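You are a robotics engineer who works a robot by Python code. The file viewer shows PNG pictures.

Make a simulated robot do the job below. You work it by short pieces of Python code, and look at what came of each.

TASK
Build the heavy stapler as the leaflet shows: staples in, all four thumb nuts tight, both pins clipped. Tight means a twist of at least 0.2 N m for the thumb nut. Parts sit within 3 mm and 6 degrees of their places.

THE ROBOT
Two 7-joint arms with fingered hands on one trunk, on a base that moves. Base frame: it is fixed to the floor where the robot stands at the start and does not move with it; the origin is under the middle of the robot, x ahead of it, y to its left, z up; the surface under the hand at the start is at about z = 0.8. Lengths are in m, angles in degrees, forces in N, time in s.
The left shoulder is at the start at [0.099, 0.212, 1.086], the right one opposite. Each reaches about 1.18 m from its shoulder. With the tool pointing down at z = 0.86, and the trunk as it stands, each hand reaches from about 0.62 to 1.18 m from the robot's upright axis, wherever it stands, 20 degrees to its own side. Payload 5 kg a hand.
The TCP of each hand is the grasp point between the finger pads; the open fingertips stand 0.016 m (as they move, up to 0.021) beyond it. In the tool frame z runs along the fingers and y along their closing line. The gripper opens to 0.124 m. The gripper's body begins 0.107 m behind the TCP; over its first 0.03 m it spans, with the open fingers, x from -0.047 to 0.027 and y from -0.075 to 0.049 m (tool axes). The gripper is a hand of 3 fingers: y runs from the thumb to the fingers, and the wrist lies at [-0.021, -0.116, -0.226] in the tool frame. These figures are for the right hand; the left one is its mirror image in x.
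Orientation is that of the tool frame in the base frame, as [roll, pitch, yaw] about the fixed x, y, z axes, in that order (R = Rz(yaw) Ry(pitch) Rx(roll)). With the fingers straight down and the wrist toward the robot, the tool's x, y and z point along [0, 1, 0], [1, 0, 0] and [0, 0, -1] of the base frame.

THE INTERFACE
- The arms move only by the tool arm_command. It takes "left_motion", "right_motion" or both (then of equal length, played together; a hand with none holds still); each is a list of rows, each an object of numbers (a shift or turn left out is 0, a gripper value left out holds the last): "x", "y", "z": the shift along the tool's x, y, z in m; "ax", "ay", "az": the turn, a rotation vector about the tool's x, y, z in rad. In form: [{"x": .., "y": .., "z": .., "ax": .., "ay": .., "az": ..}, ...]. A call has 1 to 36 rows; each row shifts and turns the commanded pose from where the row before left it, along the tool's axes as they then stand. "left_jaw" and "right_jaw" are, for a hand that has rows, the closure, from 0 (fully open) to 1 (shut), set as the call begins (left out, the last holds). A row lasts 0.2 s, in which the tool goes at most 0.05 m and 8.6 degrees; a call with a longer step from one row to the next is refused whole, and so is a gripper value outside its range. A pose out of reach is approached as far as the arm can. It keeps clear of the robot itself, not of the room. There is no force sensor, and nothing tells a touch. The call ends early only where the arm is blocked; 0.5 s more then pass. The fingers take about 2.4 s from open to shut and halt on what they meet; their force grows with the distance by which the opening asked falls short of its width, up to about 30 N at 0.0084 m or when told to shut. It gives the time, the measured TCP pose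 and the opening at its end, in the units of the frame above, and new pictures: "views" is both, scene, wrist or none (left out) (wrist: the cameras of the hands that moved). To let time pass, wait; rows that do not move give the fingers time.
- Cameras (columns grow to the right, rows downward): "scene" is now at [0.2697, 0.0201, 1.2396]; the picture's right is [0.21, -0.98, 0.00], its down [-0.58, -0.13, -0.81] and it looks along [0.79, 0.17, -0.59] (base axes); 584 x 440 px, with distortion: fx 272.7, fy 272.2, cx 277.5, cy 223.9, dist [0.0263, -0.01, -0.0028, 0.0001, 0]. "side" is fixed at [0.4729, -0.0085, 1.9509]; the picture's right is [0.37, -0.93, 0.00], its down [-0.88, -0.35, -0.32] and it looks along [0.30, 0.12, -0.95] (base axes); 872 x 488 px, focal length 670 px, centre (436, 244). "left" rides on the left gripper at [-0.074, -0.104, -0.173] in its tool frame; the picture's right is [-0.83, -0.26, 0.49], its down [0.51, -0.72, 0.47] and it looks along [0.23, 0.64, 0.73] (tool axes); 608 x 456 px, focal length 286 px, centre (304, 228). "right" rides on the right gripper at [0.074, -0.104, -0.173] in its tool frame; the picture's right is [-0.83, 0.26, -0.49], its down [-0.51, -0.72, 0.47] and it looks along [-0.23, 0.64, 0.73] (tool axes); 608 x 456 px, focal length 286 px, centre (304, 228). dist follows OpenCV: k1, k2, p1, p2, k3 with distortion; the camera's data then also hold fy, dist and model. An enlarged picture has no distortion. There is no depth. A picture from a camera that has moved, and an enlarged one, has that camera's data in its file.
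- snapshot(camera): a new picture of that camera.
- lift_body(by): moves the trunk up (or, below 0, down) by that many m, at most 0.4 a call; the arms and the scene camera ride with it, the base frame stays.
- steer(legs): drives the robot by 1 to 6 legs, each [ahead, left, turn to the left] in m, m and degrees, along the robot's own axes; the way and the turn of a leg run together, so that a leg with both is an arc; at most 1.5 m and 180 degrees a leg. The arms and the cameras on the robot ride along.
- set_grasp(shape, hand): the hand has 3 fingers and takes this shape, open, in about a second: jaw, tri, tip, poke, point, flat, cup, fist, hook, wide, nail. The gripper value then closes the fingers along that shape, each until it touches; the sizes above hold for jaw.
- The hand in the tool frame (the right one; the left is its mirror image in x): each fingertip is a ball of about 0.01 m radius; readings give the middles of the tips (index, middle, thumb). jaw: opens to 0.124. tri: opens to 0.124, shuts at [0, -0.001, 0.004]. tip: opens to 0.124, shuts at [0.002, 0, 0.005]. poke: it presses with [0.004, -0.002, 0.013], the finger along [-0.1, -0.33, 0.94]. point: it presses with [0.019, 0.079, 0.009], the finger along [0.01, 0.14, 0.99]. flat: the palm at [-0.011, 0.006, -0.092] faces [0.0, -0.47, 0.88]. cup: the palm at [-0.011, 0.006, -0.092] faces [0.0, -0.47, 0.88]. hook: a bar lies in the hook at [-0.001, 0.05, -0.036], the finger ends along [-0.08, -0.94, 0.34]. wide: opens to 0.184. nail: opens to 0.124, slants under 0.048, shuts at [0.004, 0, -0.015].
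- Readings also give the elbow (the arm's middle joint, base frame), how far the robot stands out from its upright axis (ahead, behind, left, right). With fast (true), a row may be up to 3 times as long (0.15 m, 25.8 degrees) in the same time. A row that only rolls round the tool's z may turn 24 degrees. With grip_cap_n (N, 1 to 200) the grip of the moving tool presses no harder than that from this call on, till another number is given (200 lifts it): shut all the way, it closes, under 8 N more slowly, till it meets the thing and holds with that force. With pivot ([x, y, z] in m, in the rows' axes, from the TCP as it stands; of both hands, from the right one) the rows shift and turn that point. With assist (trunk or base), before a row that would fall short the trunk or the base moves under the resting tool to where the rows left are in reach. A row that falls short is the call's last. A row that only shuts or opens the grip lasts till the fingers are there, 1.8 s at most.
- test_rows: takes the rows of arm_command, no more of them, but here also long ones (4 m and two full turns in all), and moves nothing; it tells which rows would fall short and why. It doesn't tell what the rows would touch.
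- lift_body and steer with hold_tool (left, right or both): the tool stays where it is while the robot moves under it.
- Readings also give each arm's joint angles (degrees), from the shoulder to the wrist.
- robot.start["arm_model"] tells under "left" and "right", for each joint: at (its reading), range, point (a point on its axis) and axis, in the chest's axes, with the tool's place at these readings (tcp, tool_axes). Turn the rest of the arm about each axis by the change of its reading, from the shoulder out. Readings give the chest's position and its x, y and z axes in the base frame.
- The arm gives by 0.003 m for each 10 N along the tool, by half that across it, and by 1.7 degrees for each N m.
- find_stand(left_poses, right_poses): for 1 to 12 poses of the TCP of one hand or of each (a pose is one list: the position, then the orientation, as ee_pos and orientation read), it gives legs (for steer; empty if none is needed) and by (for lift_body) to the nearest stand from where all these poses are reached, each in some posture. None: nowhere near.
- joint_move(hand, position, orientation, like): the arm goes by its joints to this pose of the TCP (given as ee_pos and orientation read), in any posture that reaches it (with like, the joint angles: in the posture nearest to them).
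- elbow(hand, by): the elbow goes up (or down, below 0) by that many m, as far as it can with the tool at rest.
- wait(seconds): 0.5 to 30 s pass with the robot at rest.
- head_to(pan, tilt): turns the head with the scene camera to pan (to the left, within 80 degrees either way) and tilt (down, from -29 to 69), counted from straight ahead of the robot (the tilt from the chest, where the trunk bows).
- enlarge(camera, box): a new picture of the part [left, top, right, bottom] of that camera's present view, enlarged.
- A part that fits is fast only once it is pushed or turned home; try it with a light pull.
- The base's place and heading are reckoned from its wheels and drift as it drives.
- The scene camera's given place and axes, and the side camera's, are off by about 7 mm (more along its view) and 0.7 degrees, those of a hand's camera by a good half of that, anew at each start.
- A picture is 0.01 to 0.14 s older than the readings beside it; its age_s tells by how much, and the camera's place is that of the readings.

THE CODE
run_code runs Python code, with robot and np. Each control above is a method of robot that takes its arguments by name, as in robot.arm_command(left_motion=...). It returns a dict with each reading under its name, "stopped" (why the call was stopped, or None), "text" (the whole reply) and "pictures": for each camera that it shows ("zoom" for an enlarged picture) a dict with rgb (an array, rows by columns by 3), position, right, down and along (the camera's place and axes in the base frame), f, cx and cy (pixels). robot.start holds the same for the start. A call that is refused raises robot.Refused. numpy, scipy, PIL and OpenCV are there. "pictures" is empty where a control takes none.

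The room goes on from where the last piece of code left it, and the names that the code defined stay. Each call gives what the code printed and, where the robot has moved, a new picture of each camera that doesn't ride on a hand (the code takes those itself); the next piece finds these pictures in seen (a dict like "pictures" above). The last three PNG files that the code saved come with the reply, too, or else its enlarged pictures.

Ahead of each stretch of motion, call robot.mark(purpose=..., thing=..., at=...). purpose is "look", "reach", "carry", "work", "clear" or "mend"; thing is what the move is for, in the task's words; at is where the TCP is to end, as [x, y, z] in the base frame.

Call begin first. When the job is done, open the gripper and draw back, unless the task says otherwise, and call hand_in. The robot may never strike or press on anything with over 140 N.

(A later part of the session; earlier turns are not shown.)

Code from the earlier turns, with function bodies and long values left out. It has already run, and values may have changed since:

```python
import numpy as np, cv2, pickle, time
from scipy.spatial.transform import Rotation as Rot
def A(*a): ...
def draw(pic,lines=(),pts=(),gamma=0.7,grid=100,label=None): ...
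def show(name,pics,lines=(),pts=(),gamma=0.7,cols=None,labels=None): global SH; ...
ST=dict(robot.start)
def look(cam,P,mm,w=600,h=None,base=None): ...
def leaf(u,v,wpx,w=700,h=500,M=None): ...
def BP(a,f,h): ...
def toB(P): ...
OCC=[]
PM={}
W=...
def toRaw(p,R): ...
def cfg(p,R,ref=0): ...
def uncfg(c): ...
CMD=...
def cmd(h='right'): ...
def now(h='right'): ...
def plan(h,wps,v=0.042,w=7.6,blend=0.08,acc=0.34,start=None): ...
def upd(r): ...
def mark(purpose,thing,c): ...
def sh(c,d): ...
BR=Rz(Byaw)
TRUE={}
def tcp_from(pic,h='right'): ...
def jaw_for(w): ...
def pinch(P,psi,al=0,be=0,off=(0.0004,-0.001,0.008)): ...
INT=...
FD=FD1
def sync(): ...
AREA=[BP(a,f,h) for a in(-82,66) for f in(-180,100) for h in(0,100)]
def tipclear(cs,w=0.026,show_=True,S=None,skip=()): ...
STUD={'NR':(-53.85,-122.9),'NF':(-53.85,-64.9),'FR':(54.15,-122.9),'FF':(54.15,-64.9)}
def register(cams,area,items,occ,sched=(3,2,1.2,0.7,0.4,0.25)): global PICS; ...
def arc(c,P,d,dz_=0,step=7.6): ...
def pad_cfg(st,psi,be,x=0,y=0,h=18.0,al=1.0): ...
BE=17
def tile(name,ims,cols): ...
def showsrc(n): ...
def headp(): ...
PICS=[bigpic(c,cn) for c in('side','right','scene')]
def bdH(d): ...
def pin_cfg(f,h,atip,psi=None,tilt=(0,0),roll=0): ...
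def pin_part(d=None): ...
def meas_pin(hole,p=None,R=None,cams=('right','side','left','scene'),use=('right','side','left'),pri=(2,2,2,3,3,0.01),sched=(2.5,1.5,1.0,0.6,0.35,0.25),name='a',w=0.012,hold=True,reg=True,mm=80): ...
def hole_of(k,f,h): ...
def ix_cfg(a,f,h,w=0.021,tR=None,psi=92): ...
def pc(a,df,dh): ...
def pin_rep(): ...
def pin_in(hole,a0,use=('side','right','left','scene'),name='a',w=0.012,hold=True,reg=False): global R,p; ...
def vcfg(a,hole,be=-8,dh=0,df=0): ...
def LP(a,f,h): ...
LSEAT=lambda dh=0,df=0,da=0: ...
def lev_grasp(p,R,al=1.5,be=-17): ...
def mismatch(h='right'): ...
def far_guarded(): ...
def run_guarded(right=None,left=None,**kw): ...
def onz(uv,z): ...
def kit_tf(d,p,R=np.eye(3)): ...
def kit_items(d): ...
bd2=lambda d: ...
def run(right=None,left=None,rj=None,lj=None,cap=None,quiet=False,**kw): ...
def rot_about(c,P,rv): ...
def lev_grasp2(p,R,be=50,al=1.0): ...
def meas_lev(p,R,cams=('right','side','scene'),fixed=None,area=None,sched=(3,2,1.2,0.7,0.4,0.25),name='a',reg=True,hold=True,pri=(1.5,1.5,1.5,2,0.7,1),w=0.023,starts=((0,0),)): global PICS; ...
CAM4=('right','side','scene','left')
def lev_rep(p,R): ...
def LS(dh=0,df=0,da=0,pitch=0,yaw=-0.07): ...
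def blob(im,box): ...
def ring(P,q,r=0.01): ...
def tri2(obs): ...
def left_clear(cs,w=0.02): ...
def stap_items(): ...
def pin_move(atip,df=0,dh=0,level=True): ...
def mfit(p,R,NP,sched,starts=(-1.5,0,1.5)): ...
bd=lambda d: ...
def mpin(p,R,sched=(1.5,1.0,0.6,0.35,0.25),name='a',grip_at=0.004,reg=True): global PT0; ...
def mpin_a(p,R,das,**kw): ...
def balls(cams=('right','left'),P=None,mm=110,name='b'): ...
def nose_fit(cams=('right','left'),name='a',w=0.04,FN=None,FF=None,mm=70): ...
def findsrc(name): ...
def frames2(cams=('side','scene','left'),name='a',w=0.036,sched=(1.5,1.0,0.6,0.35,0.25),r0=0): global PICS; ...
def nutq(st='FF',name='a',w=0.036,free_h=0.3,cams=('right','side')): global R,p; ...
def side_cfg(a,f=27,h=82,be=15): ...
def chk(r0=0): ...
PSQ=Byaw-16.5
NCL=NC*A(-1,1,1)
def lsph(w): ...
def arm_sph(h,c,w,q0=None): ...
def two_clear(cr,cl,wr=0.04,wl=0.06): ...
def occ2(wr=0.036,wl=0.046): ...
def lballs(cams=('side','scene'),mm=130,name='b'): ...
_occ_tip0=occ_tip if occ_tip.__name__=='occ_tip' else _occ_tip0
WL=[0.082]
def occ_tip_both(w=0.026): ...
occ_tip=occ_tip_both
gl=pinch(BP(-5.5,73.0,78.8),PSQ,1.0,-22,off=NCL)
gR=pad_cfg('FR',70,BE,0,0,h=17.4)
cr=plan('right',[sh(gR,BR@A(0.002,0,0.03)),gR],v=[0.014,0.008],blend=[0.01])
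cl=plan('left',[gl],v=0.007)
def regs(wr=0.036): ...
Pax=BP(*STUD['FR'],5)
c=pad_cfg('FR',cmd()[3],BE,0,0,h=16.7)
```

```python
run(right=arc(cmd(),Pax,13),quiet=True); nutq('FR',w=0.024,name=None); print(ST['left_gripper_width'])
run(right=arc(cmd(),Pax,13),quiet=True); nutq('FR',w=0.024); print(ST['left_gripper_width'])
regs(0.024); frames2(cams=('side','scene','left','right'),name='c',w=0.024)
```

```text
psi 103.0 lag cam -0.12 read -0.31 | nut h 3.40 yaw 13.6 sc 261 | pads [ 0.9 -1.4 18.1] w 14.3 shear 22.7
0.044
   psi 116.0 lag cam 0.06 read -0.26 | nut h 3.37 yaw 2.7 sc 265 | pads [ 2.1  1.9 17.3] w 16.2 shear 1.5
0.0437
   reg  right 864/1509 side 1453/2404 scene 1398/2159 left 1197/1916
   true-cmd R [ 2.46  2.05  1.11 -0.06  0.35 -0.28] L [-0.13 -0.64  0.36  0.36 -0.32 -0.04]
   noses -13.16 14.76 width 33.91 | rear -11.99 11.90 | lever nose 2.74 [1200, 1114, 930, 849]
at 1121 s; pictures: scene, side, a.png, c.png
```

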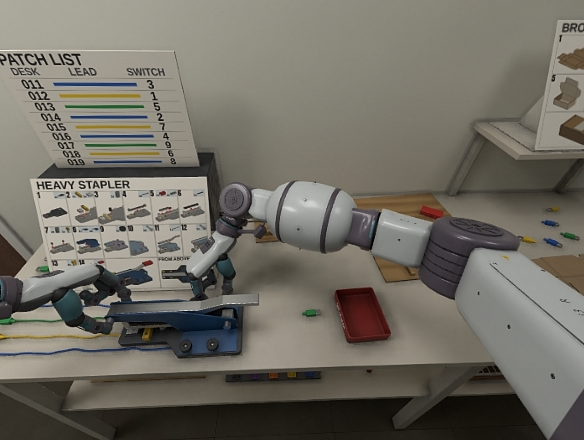

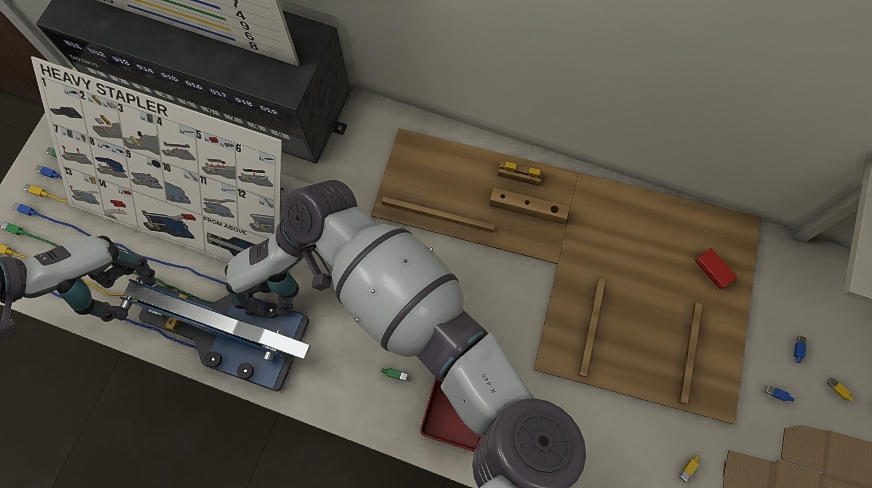

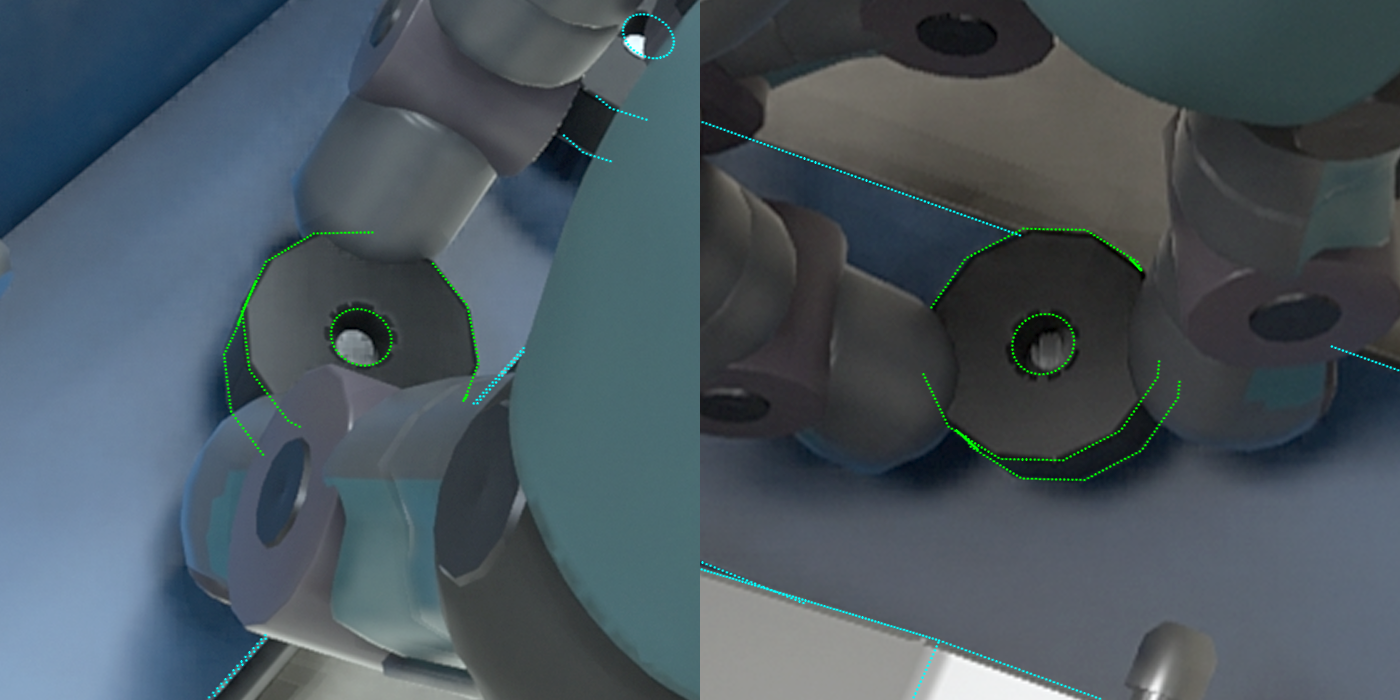

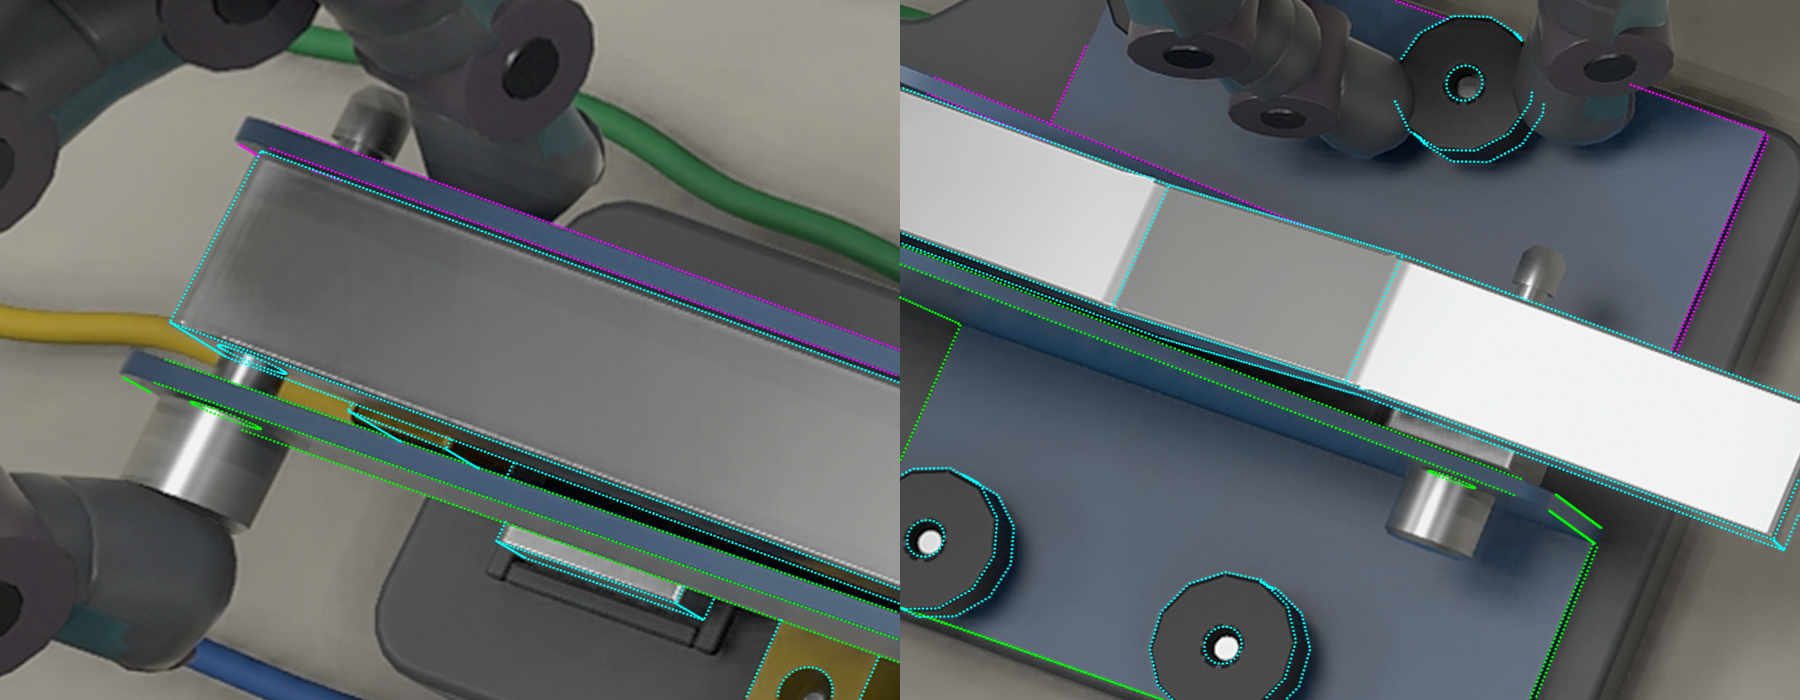

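```python
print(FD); print(findsrc('frame_pose')); print(findsrc('leaf'))
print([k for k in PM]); print({k:np.round(toB(v[0]),2) for k,v in W.items()})
for k in ('frameN','frameF'): print(k,np.round(np.degrees(Rot.from_matrix(BR.T@W[k][1]).as_rotvec()),2))
show('a',[look('side',BP(45,-95,3),150,900),look('right',BP(30,-95,20),150,900)])
tile('b',[leaf(145,620,230,800,800),leaf(363,620,230,800,800)],2)
```

```text
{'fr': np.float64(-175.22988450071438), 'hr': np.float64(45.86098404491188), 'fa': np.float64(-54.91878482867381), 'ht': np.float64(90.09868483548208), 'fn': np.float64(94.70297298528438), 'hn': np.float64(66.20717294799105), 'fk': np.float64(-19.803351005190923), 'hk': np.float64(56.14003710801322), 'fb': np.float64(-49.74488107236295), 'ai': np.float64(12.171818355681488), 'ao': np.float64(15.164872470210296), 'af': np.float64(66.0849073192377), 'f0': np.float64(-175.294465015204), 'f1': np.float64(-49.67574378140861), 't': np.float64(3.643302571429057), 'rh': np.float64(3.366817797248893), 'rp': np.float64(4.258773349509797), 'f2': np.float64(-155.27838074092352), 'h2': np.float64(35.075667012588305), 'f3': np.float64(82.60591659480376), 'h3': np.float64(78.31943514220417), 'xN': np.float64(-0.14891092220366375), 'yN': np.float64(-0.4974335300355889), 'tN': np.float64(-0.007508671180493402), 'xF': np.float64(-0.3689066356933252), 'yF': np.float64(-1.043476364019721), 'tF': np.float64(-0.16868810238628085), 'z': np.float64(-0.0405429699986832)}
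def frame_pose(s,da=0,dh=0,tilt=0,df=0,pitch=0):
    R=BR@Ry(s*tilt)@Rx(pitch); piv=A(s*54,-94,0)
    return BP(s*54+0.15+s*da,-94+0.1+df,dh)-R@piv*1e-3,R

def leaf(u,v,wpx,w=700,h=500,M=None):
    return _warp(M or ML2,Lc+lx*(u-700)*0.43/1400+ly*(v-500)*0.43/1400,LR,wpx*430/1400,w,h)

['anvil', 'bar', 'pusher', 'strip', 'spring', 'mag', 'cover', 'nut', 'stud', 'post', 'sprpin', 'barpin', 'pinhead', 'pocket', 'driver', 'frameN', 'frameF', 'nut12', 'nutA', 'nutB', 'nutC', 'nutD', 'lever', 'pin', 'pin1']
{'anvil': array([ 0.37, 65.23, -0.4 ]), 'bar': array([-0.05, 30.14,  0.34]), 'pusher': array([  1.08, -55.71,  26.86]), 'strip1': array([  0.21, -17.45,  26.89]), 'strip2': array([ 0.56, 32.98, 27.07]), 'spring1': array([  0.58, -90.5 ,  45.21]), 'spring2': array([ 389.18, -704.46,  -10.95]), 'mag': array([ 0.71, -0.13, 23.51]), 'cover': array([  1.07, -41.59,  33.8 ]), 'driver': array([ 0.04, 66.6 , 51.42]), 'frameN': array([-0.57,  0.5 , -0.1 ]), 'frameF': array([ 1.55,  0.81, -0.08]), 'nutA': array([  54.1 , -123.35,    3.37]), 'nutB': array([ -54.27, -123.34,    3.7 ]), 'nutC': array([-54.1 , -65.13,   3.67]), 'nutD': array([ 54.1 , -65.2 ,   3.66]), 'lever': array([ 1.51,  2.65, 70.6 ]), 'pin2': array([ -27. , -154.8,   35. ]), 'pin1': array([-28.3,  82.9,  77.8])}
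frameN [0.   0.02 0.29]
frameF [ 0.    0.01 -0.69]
at 1121 s; pictures: a.png, b.png
```

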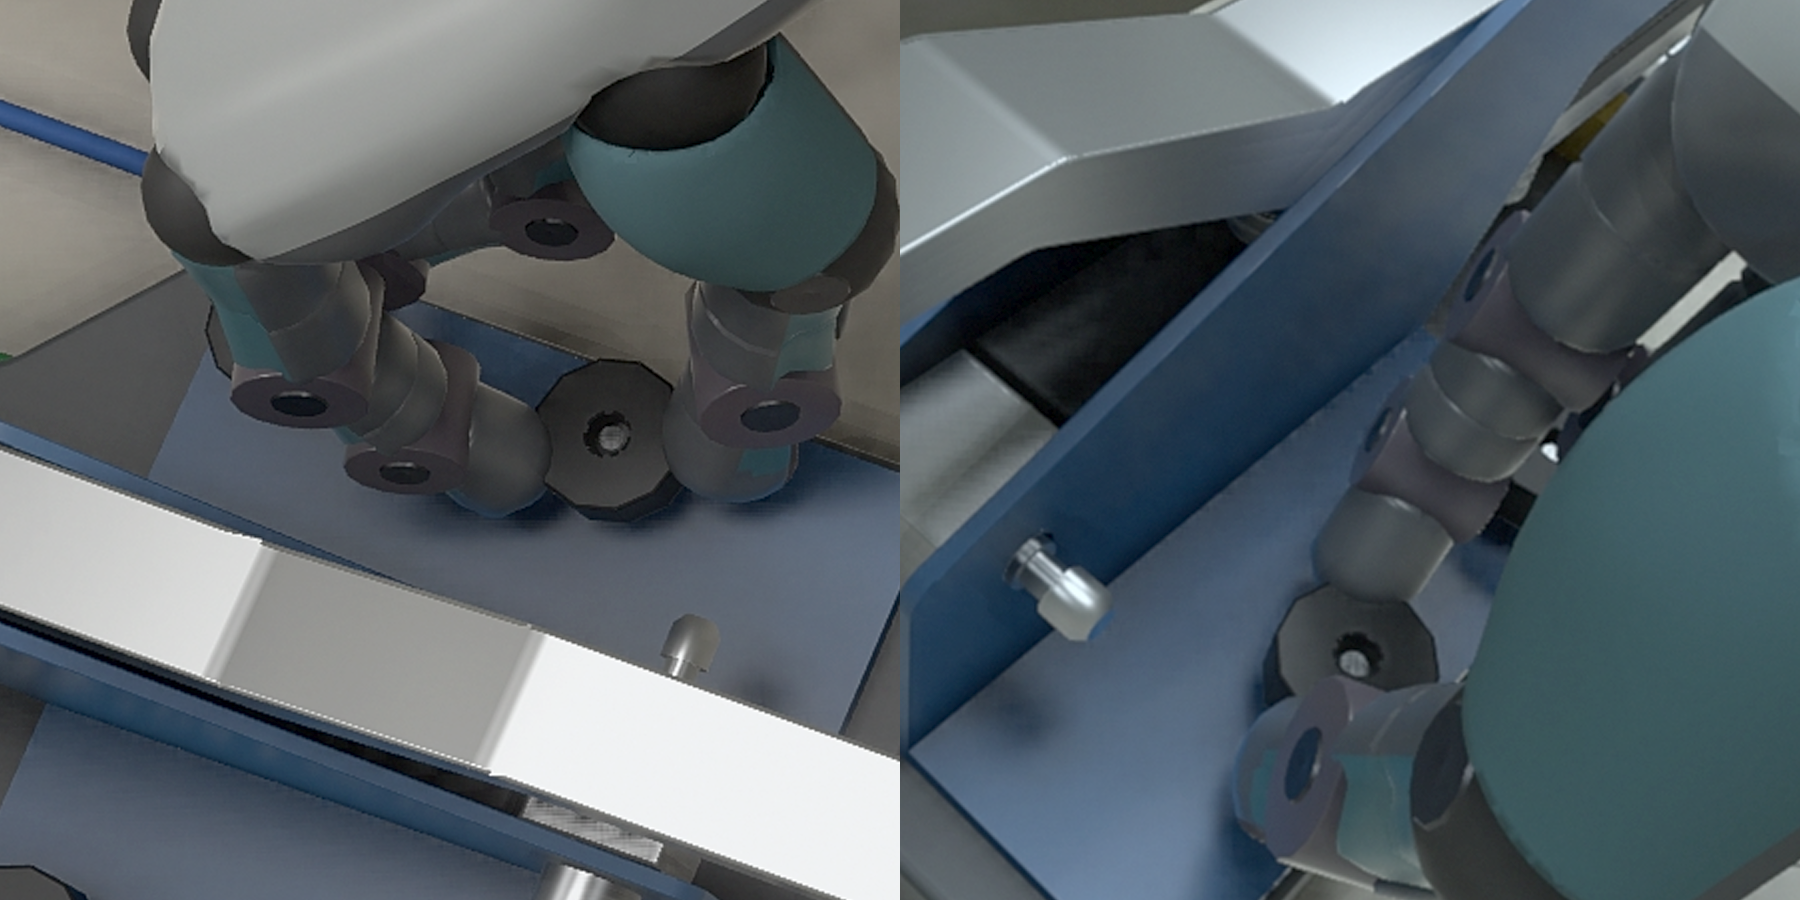

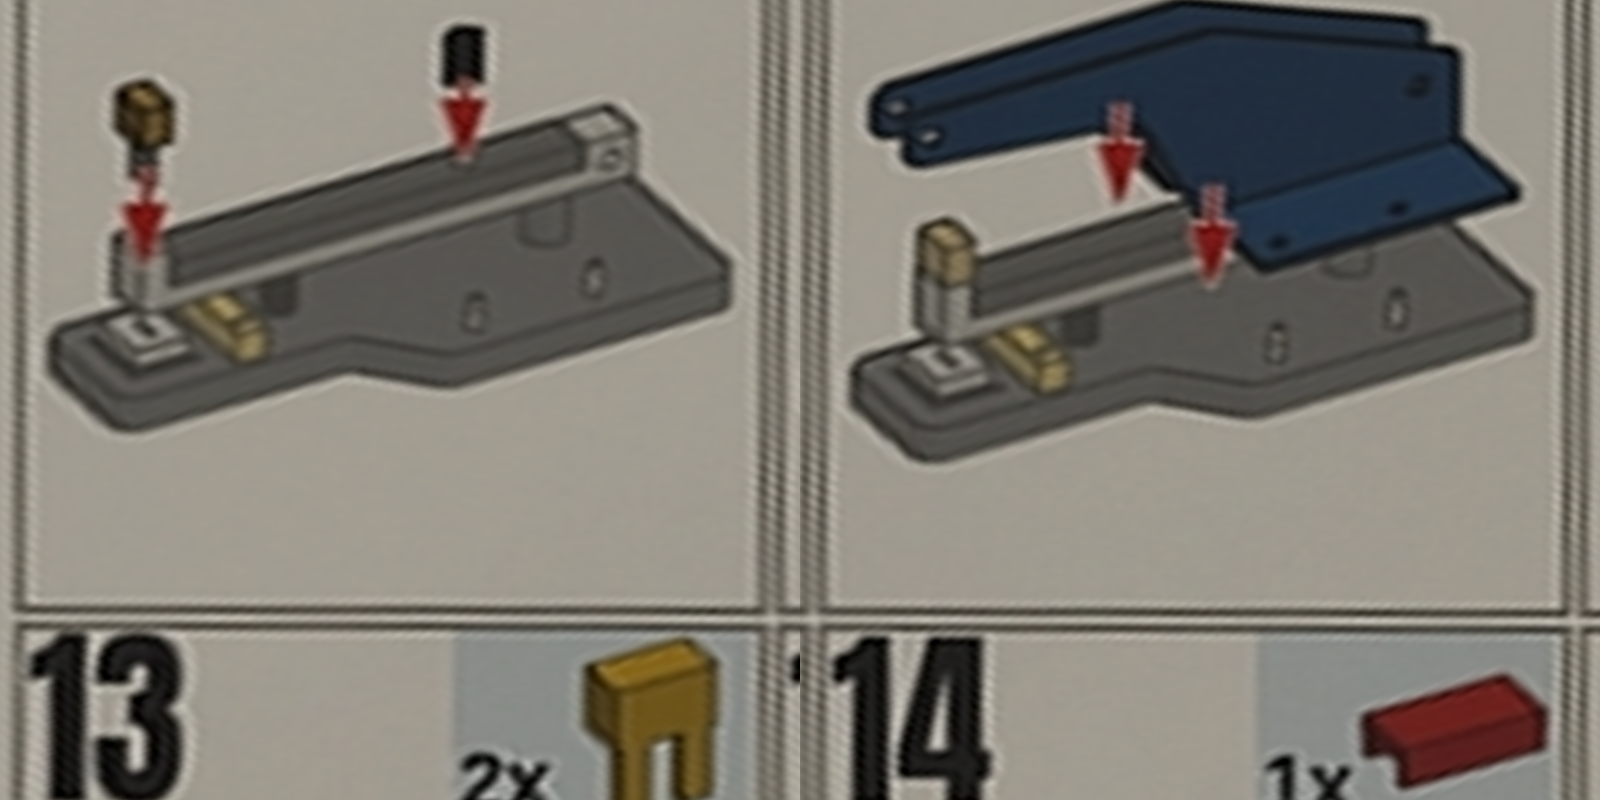

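```python
mark('mend','side frame',cmd('left')); run(left=[cmd('left')]*4,lj=jaw_for(0.034),cap=30)
regs(0.024); frames2(cams=('side','scene','left','right'),name='c',w=0.024,r0=0.2); lballs(mm=110)
```

```text
left at [0.5466 0.5379 0.8963] [-13.1   0.9 -22.1] err mm/deg [ 0.3 -2.6 -1.   0.7 -0.1 -0.1] w 0.0407 q [ 15  34  22 128  65 -85   7] elb [0.07 0.69 0.88] t 1127.2
   reg  right 878/1509 side 1425/2403 scene 1400/2159 left 1223/1917
   true-cmd R [ 0.79  0.73  1.88 -0.26  0.08  0.13] L [-0.22 -0.46  0.52  0.75 -0.3  -0.04]
   noses -13.12 14.94 width 34.06 | rear -12.03 11.74 | lever nose 2.87 [1183, 1128, 951, 850]
   L index [24.1 64.4 80.1] thumb [-37.1  81.3  79.2] w 0.0407
at 1176 s; pictures: scene, side, c.png, b.png
```

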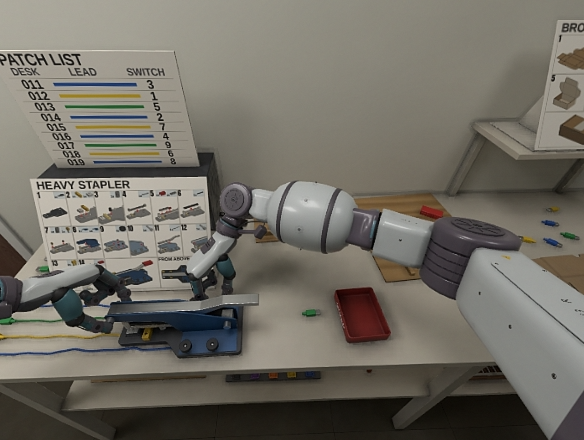

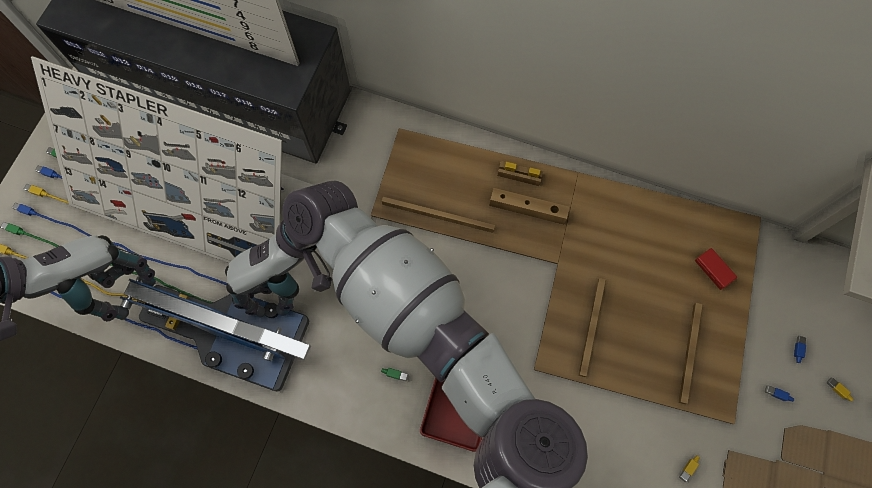

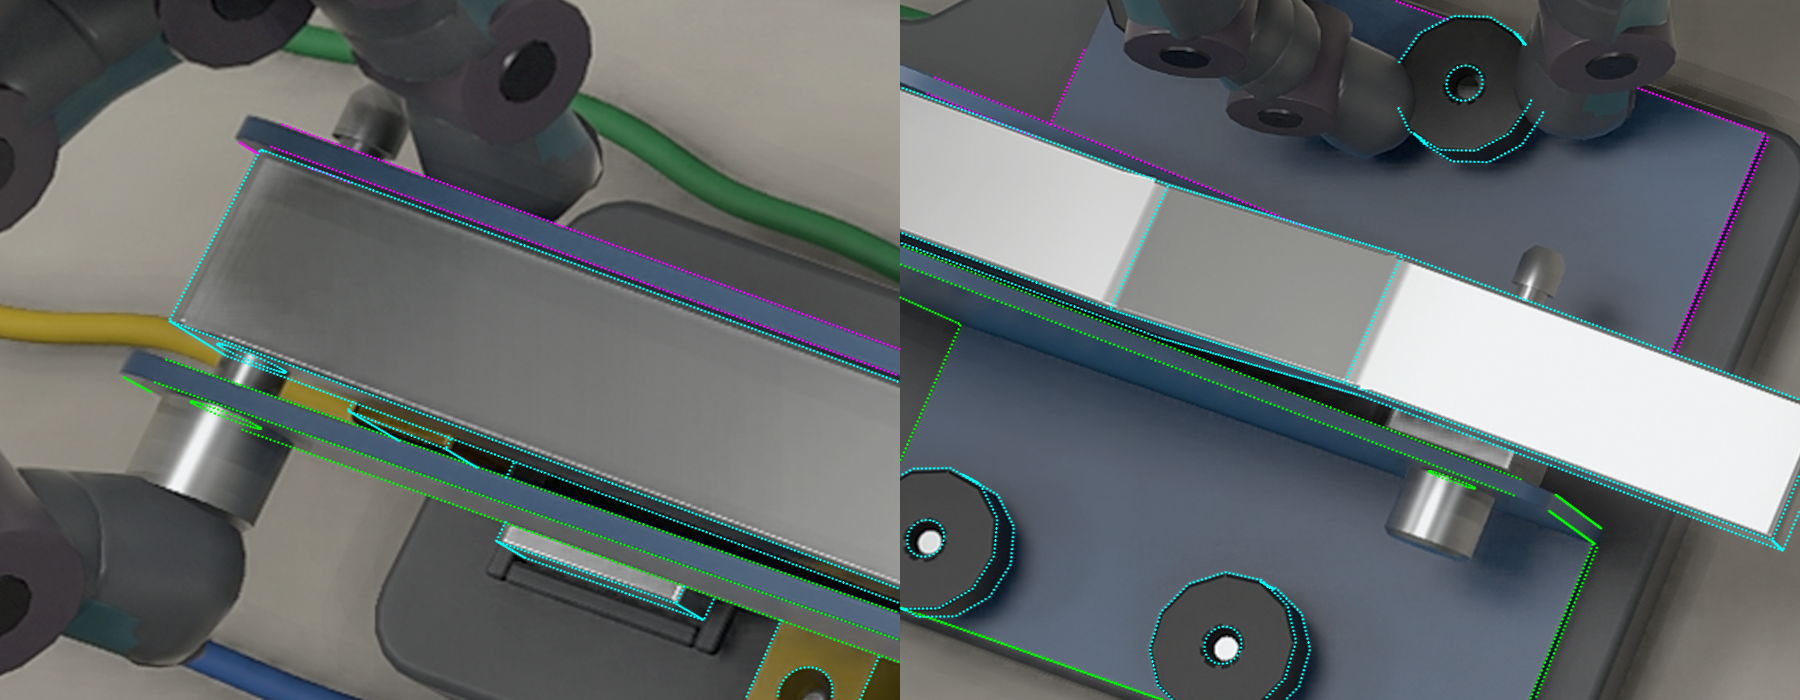

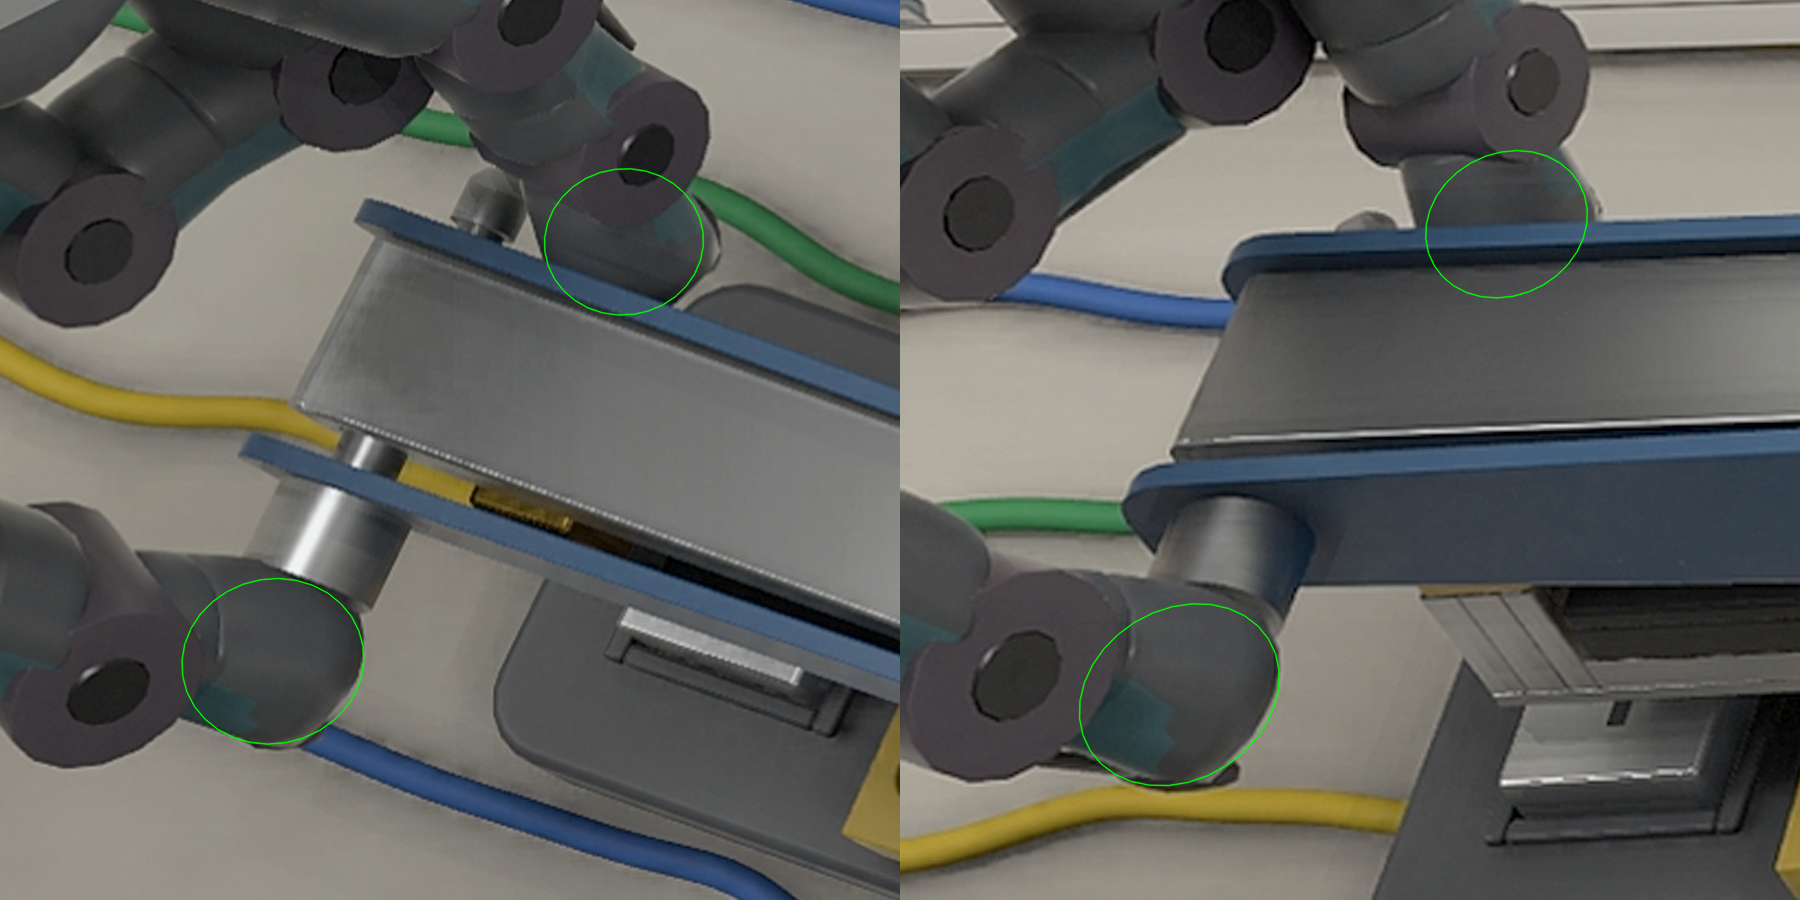

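```python
def rd():
    ft=np.array(ST['right_fingertips'])*1e3
    print('   psi %.1f lag %.2f shear %.1f wR %.1f wL %.1f'%(cmd()[3],now()[3]-cmd()[3],ft[0,0]-ft[2,0],ST['right_gripper_width']*1e3,ST['left_gripper_width']*1e3))
upd(robot.wait(seconds=0.5)); rd(); nutq('FR',w=0.024,name=None)
mark('mend','thumb nut',cmd())
run(right=arc(cmd(),Pax,-10),quiet=True); rd(); nutq('FR',w=0.024,name=None)
run(right=arc(cmd(),Pax,-10),quiet=True); rd(); nutq('FR',w=0.024,name='a')
show('b',[look('side',BP(0,70,80),80,900,700),look('side',BP(50,-120,5),80,900,700)])
```

```text
psi 116.0 lag -0.30 shear 1.4 wR 16.5 wL 41.4
   psi 116.0 lag cam -0.11 read -0.30 | nut h 3.23 yaw 2.7 sc 323 | pads [ 0.5  0.  17.6] w 16.5 shear 1.4
   psi 106.0 lag 0.31 shear 3.9 wR 16.5 wL 41.4
   psi 106.0 lag cam 0.68 read 0.31 | nut h 3.32 yaw 25.4 sc 301 | pads [ 1.   0.2 17.6] w 16.5 shear 3.9
   psi 96.0 lag 0.26 shear 0.2 wR 16.5 wL 41.4
   psi 96.0 lag cam 0.24 read 0.26 | nut h 3.18 yaw 14.6 sc 302 | pads [ 0.6 -0.2 17.7] w 16.5 shear 0.2
at 1219 s; pictures: scene, side, a.png, b.png
```

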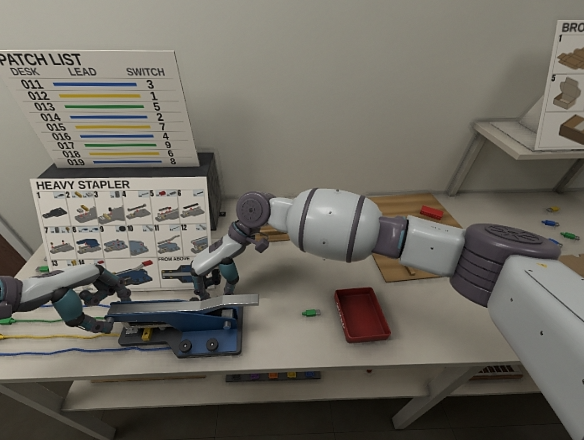

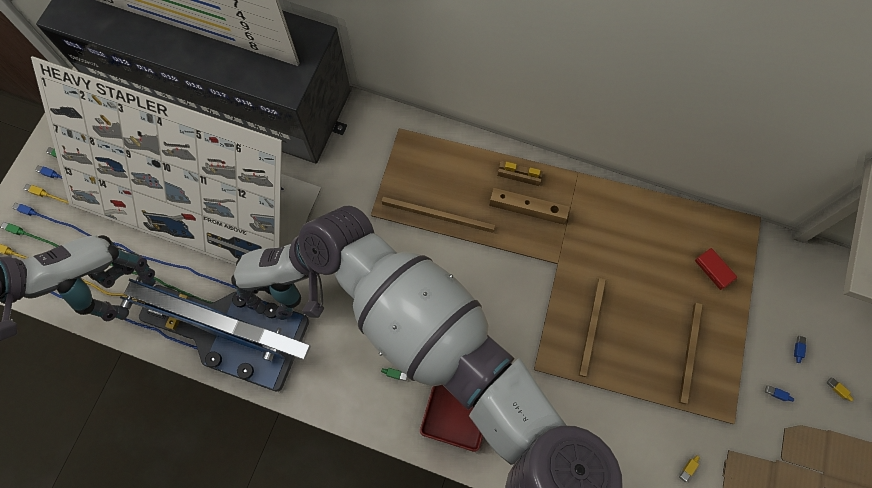

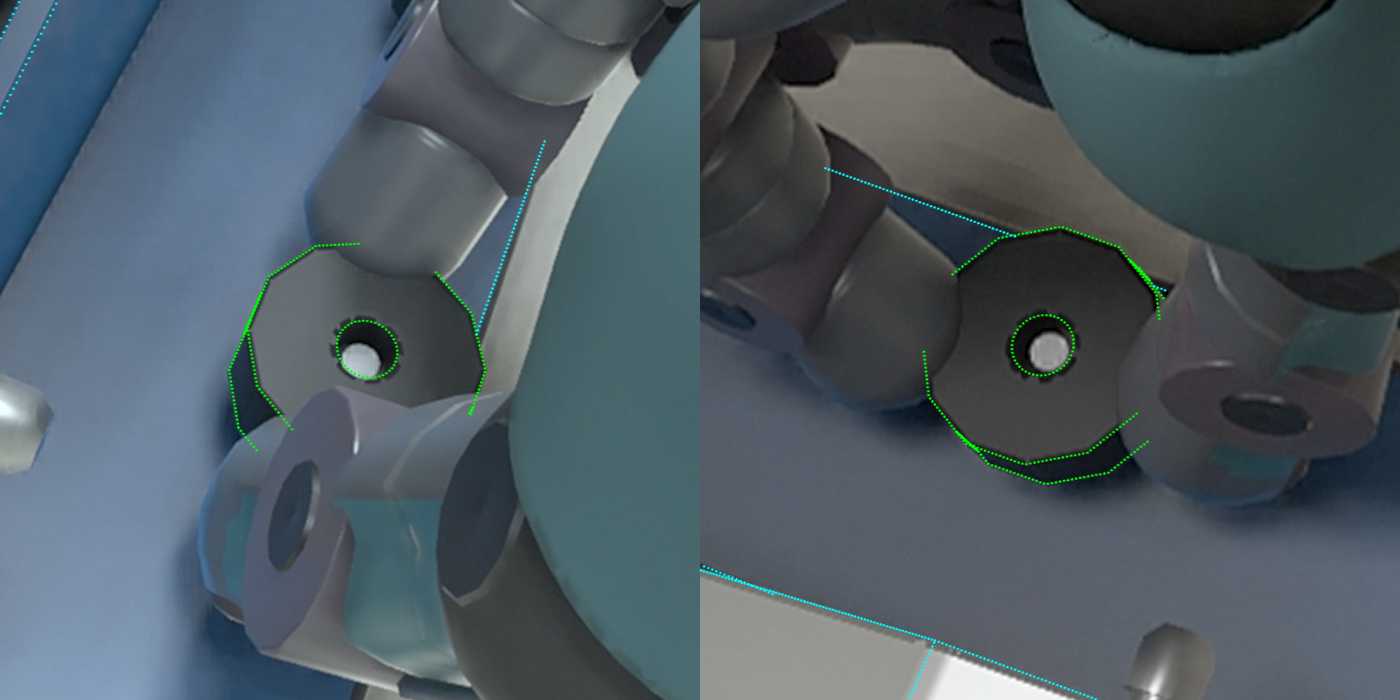

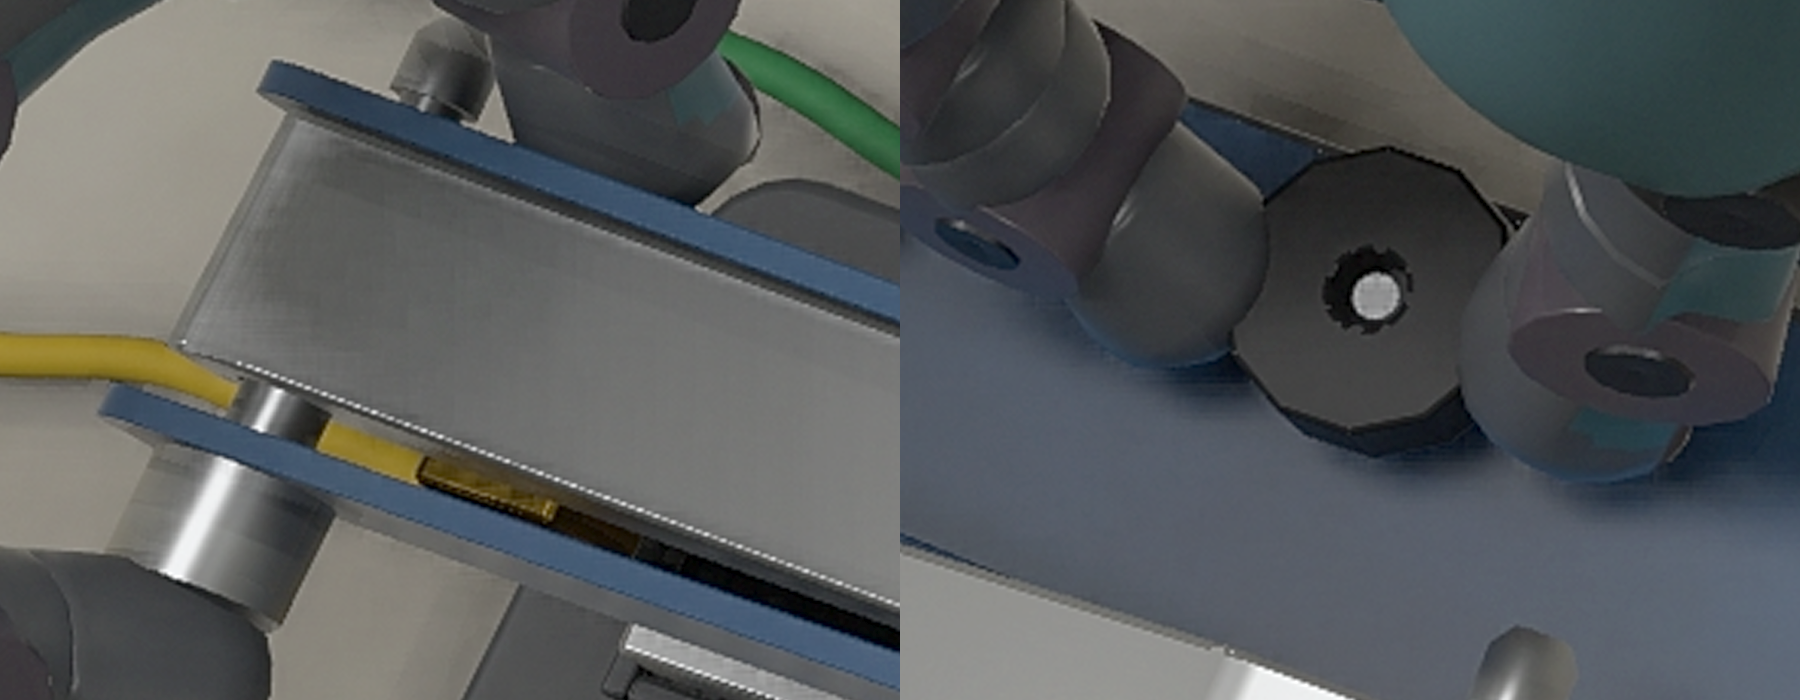

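```python
run(left=[cmd('left')]*2,lj=jaw_for(0.0405),cap=12,quiet=True)
run(right=arc(cmd(),Pax,22),quiet=True); nutq('FR',w=0.024,name=None); sync()
gF=pad_cfg('FF',62,BE,0,0,h=17.4); c0=cmd()
c1=sh(c0,BR@A(0.004,0,0.026)); c1[3]=108; c2=sh(gF,BR@A(0.004,-0.004,0.026)); c2[3]=66
cs=[c0]*2+plan('right',[c1,c2,gF],v=[0.012,0.02,0.008],blend=[0.012,0.012])+[gF]
bb=tipclear(cs[3:],0.035,show_=False,skip=('nutA','nutD')); print({k:v for k,v in bb.items() if v[0]<30},len(cs),two_clear(cs,[cmd('left')],0.035,0.046))
for k,c in enumerate(cs): b=tipclear([c],0.035,show_=False); print(k,np.round(toB(c[:3])),round(c[3]),b['nutA'][:2],b['nutD'][:2])
```

```text
psi 118.0 lag cam -0.27 read -0.60 | nut h 3.23 yaw 19.9 sc 275 | pads [ 2.1  1.6 16.7] w 17.0 shear -4.3
{'plates': (10.7, 'th ip', 12), 'flange': (3.0, 'th tip', 11), 'lever': (19.8, 'ix pip', 0), 'handle': (16.7, 'thenar', 11), 'pin2': (26.7, 'th tip', 3)} 16 (0.076, 'ix pip', 'ix dip', 11)
0 [  59. -121.   25.] 118 (-0.4, 'th tip') (2.0, 'ix dip')
1 [  59. -121.   25.] 118 (-0.4, 'th tip') (2.0, 'ix dip')
2 [  60. -121.   28.] 117 (0.1, 'th tip') (4.5, 'ix dip')
3 [  61. -121.   37.] 113 (5.3, 'th tip') (11.9, 'ix tip')
4 [  63. -120.   48.] 109 (14.3, 'th tip') (18.5, 'ix tip')
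5 [  63. -114.   51.] 102 (15.0, 'th tip') (17.4, 'ix tip')
6 [  62. -105.   51.] 95 (14.7, 'th tip') (15.8, 'ix tip')
7 [ 62. -97.  51.] 88 (14.9, 'th tip') (15.9, 'ix tip')
8 [ 61. -88.  51.] 80 (15.0, 'th tip') (16.0, 'ix tip')
9 [ 61. -80.  51.] 73 (16.0, 'th tip') (16.2, 'ix tip')
10 [ 61. -74.  51.] 68 (18.6, 'th tip') (16.8, 'ix tip')
11 [ 60. -70.  46.] 65 (16.3, 'th tip') (12.3, 'ix tip')
12 [ 59. -69.  38.] 64 (12.7, 'th tip') (6.2, 'ix tip')
13 [ 57. -68.  31.] 63 (11.0, 'th tip') (1.7, 'ix tip')
14 [ 57. -67.  25.] 62 (8.3, 'th ip') (0.4, 'th tip')
15 [ 57. -67.  25.] 62 (8.3, 'th ip') (0.4, 'th tip')
at 1223 s; pictures: scene, side, 9366_zoom.png, 9368_zoom.png, 9370_zoom.png
```

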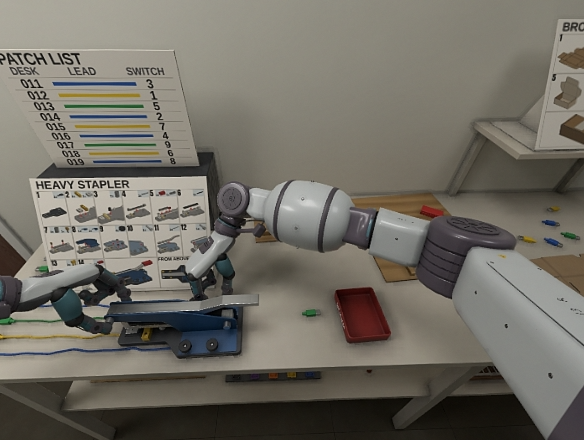

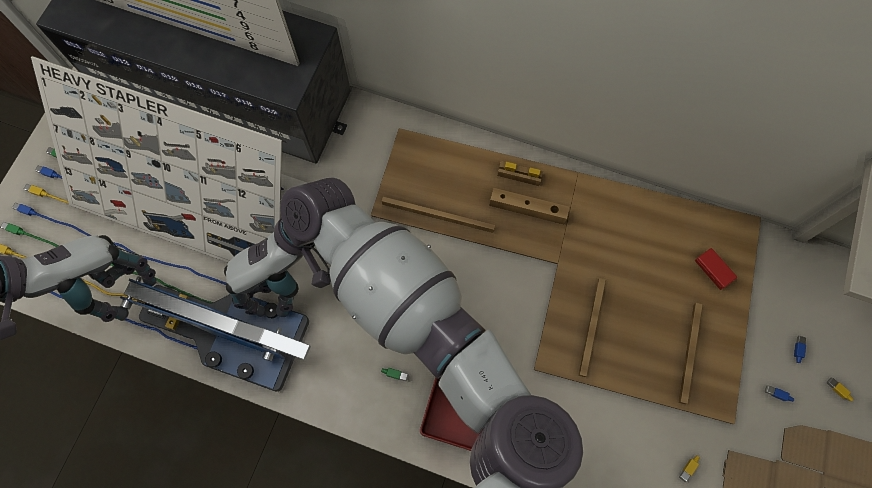

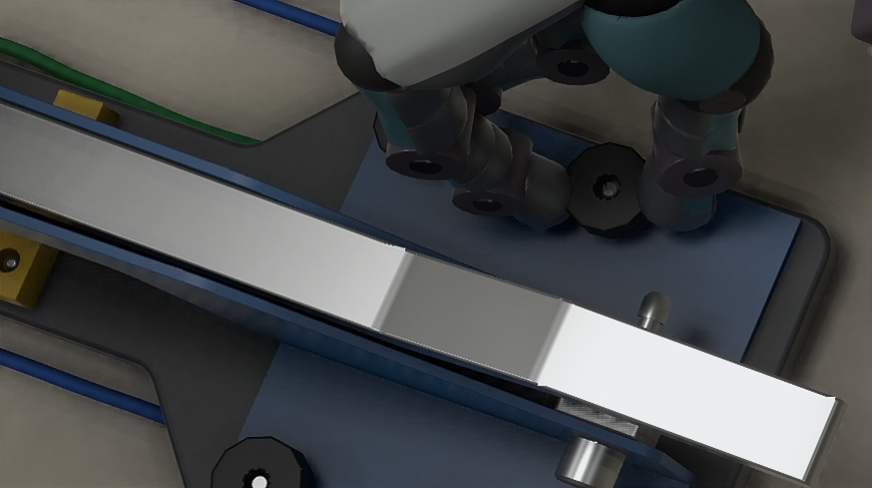

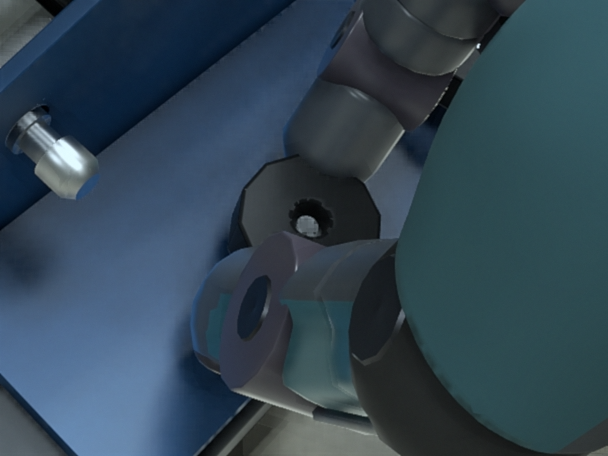

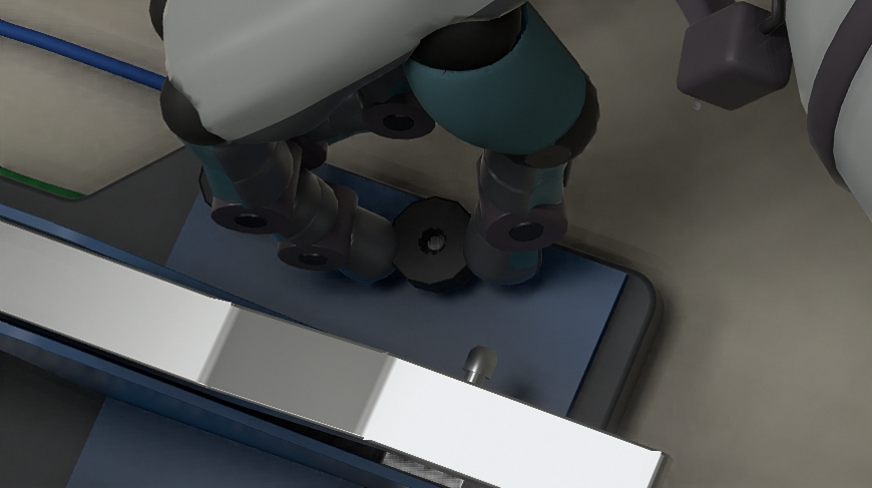

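```python
upd(robot.wait(seconds=0.5)); rd(); print(ST['right_fingertips'])
nutq('FR',w=0.024,name='b')
show('a',[look('right',BP(50,-90,15),110,900),look('left',BP(50,-90,25),120,900)])
show('c',[look('scene',BP(50,-90,25),120,900),look('side',BP(50,-90,15),110,900)])
```

```text
psi 117.8 lag -0.40 shear -4.2 wR 16.9 wL 44.5
[[0.0025, 0.0161, 0.0055], [-0.0128, -0.0029, -0.0708], [0.0067, -0.0212, 0.003]]
   psi 117.8 lag cam -0.06 read -0.40 | nut h 3.21 yaw 20.5 sc 283 | pads [ 1.9  1.7 16.6] w 16.9 shear -4.2
at 1223 s; pictures: scene, side, b.png, a.png, c.png
```

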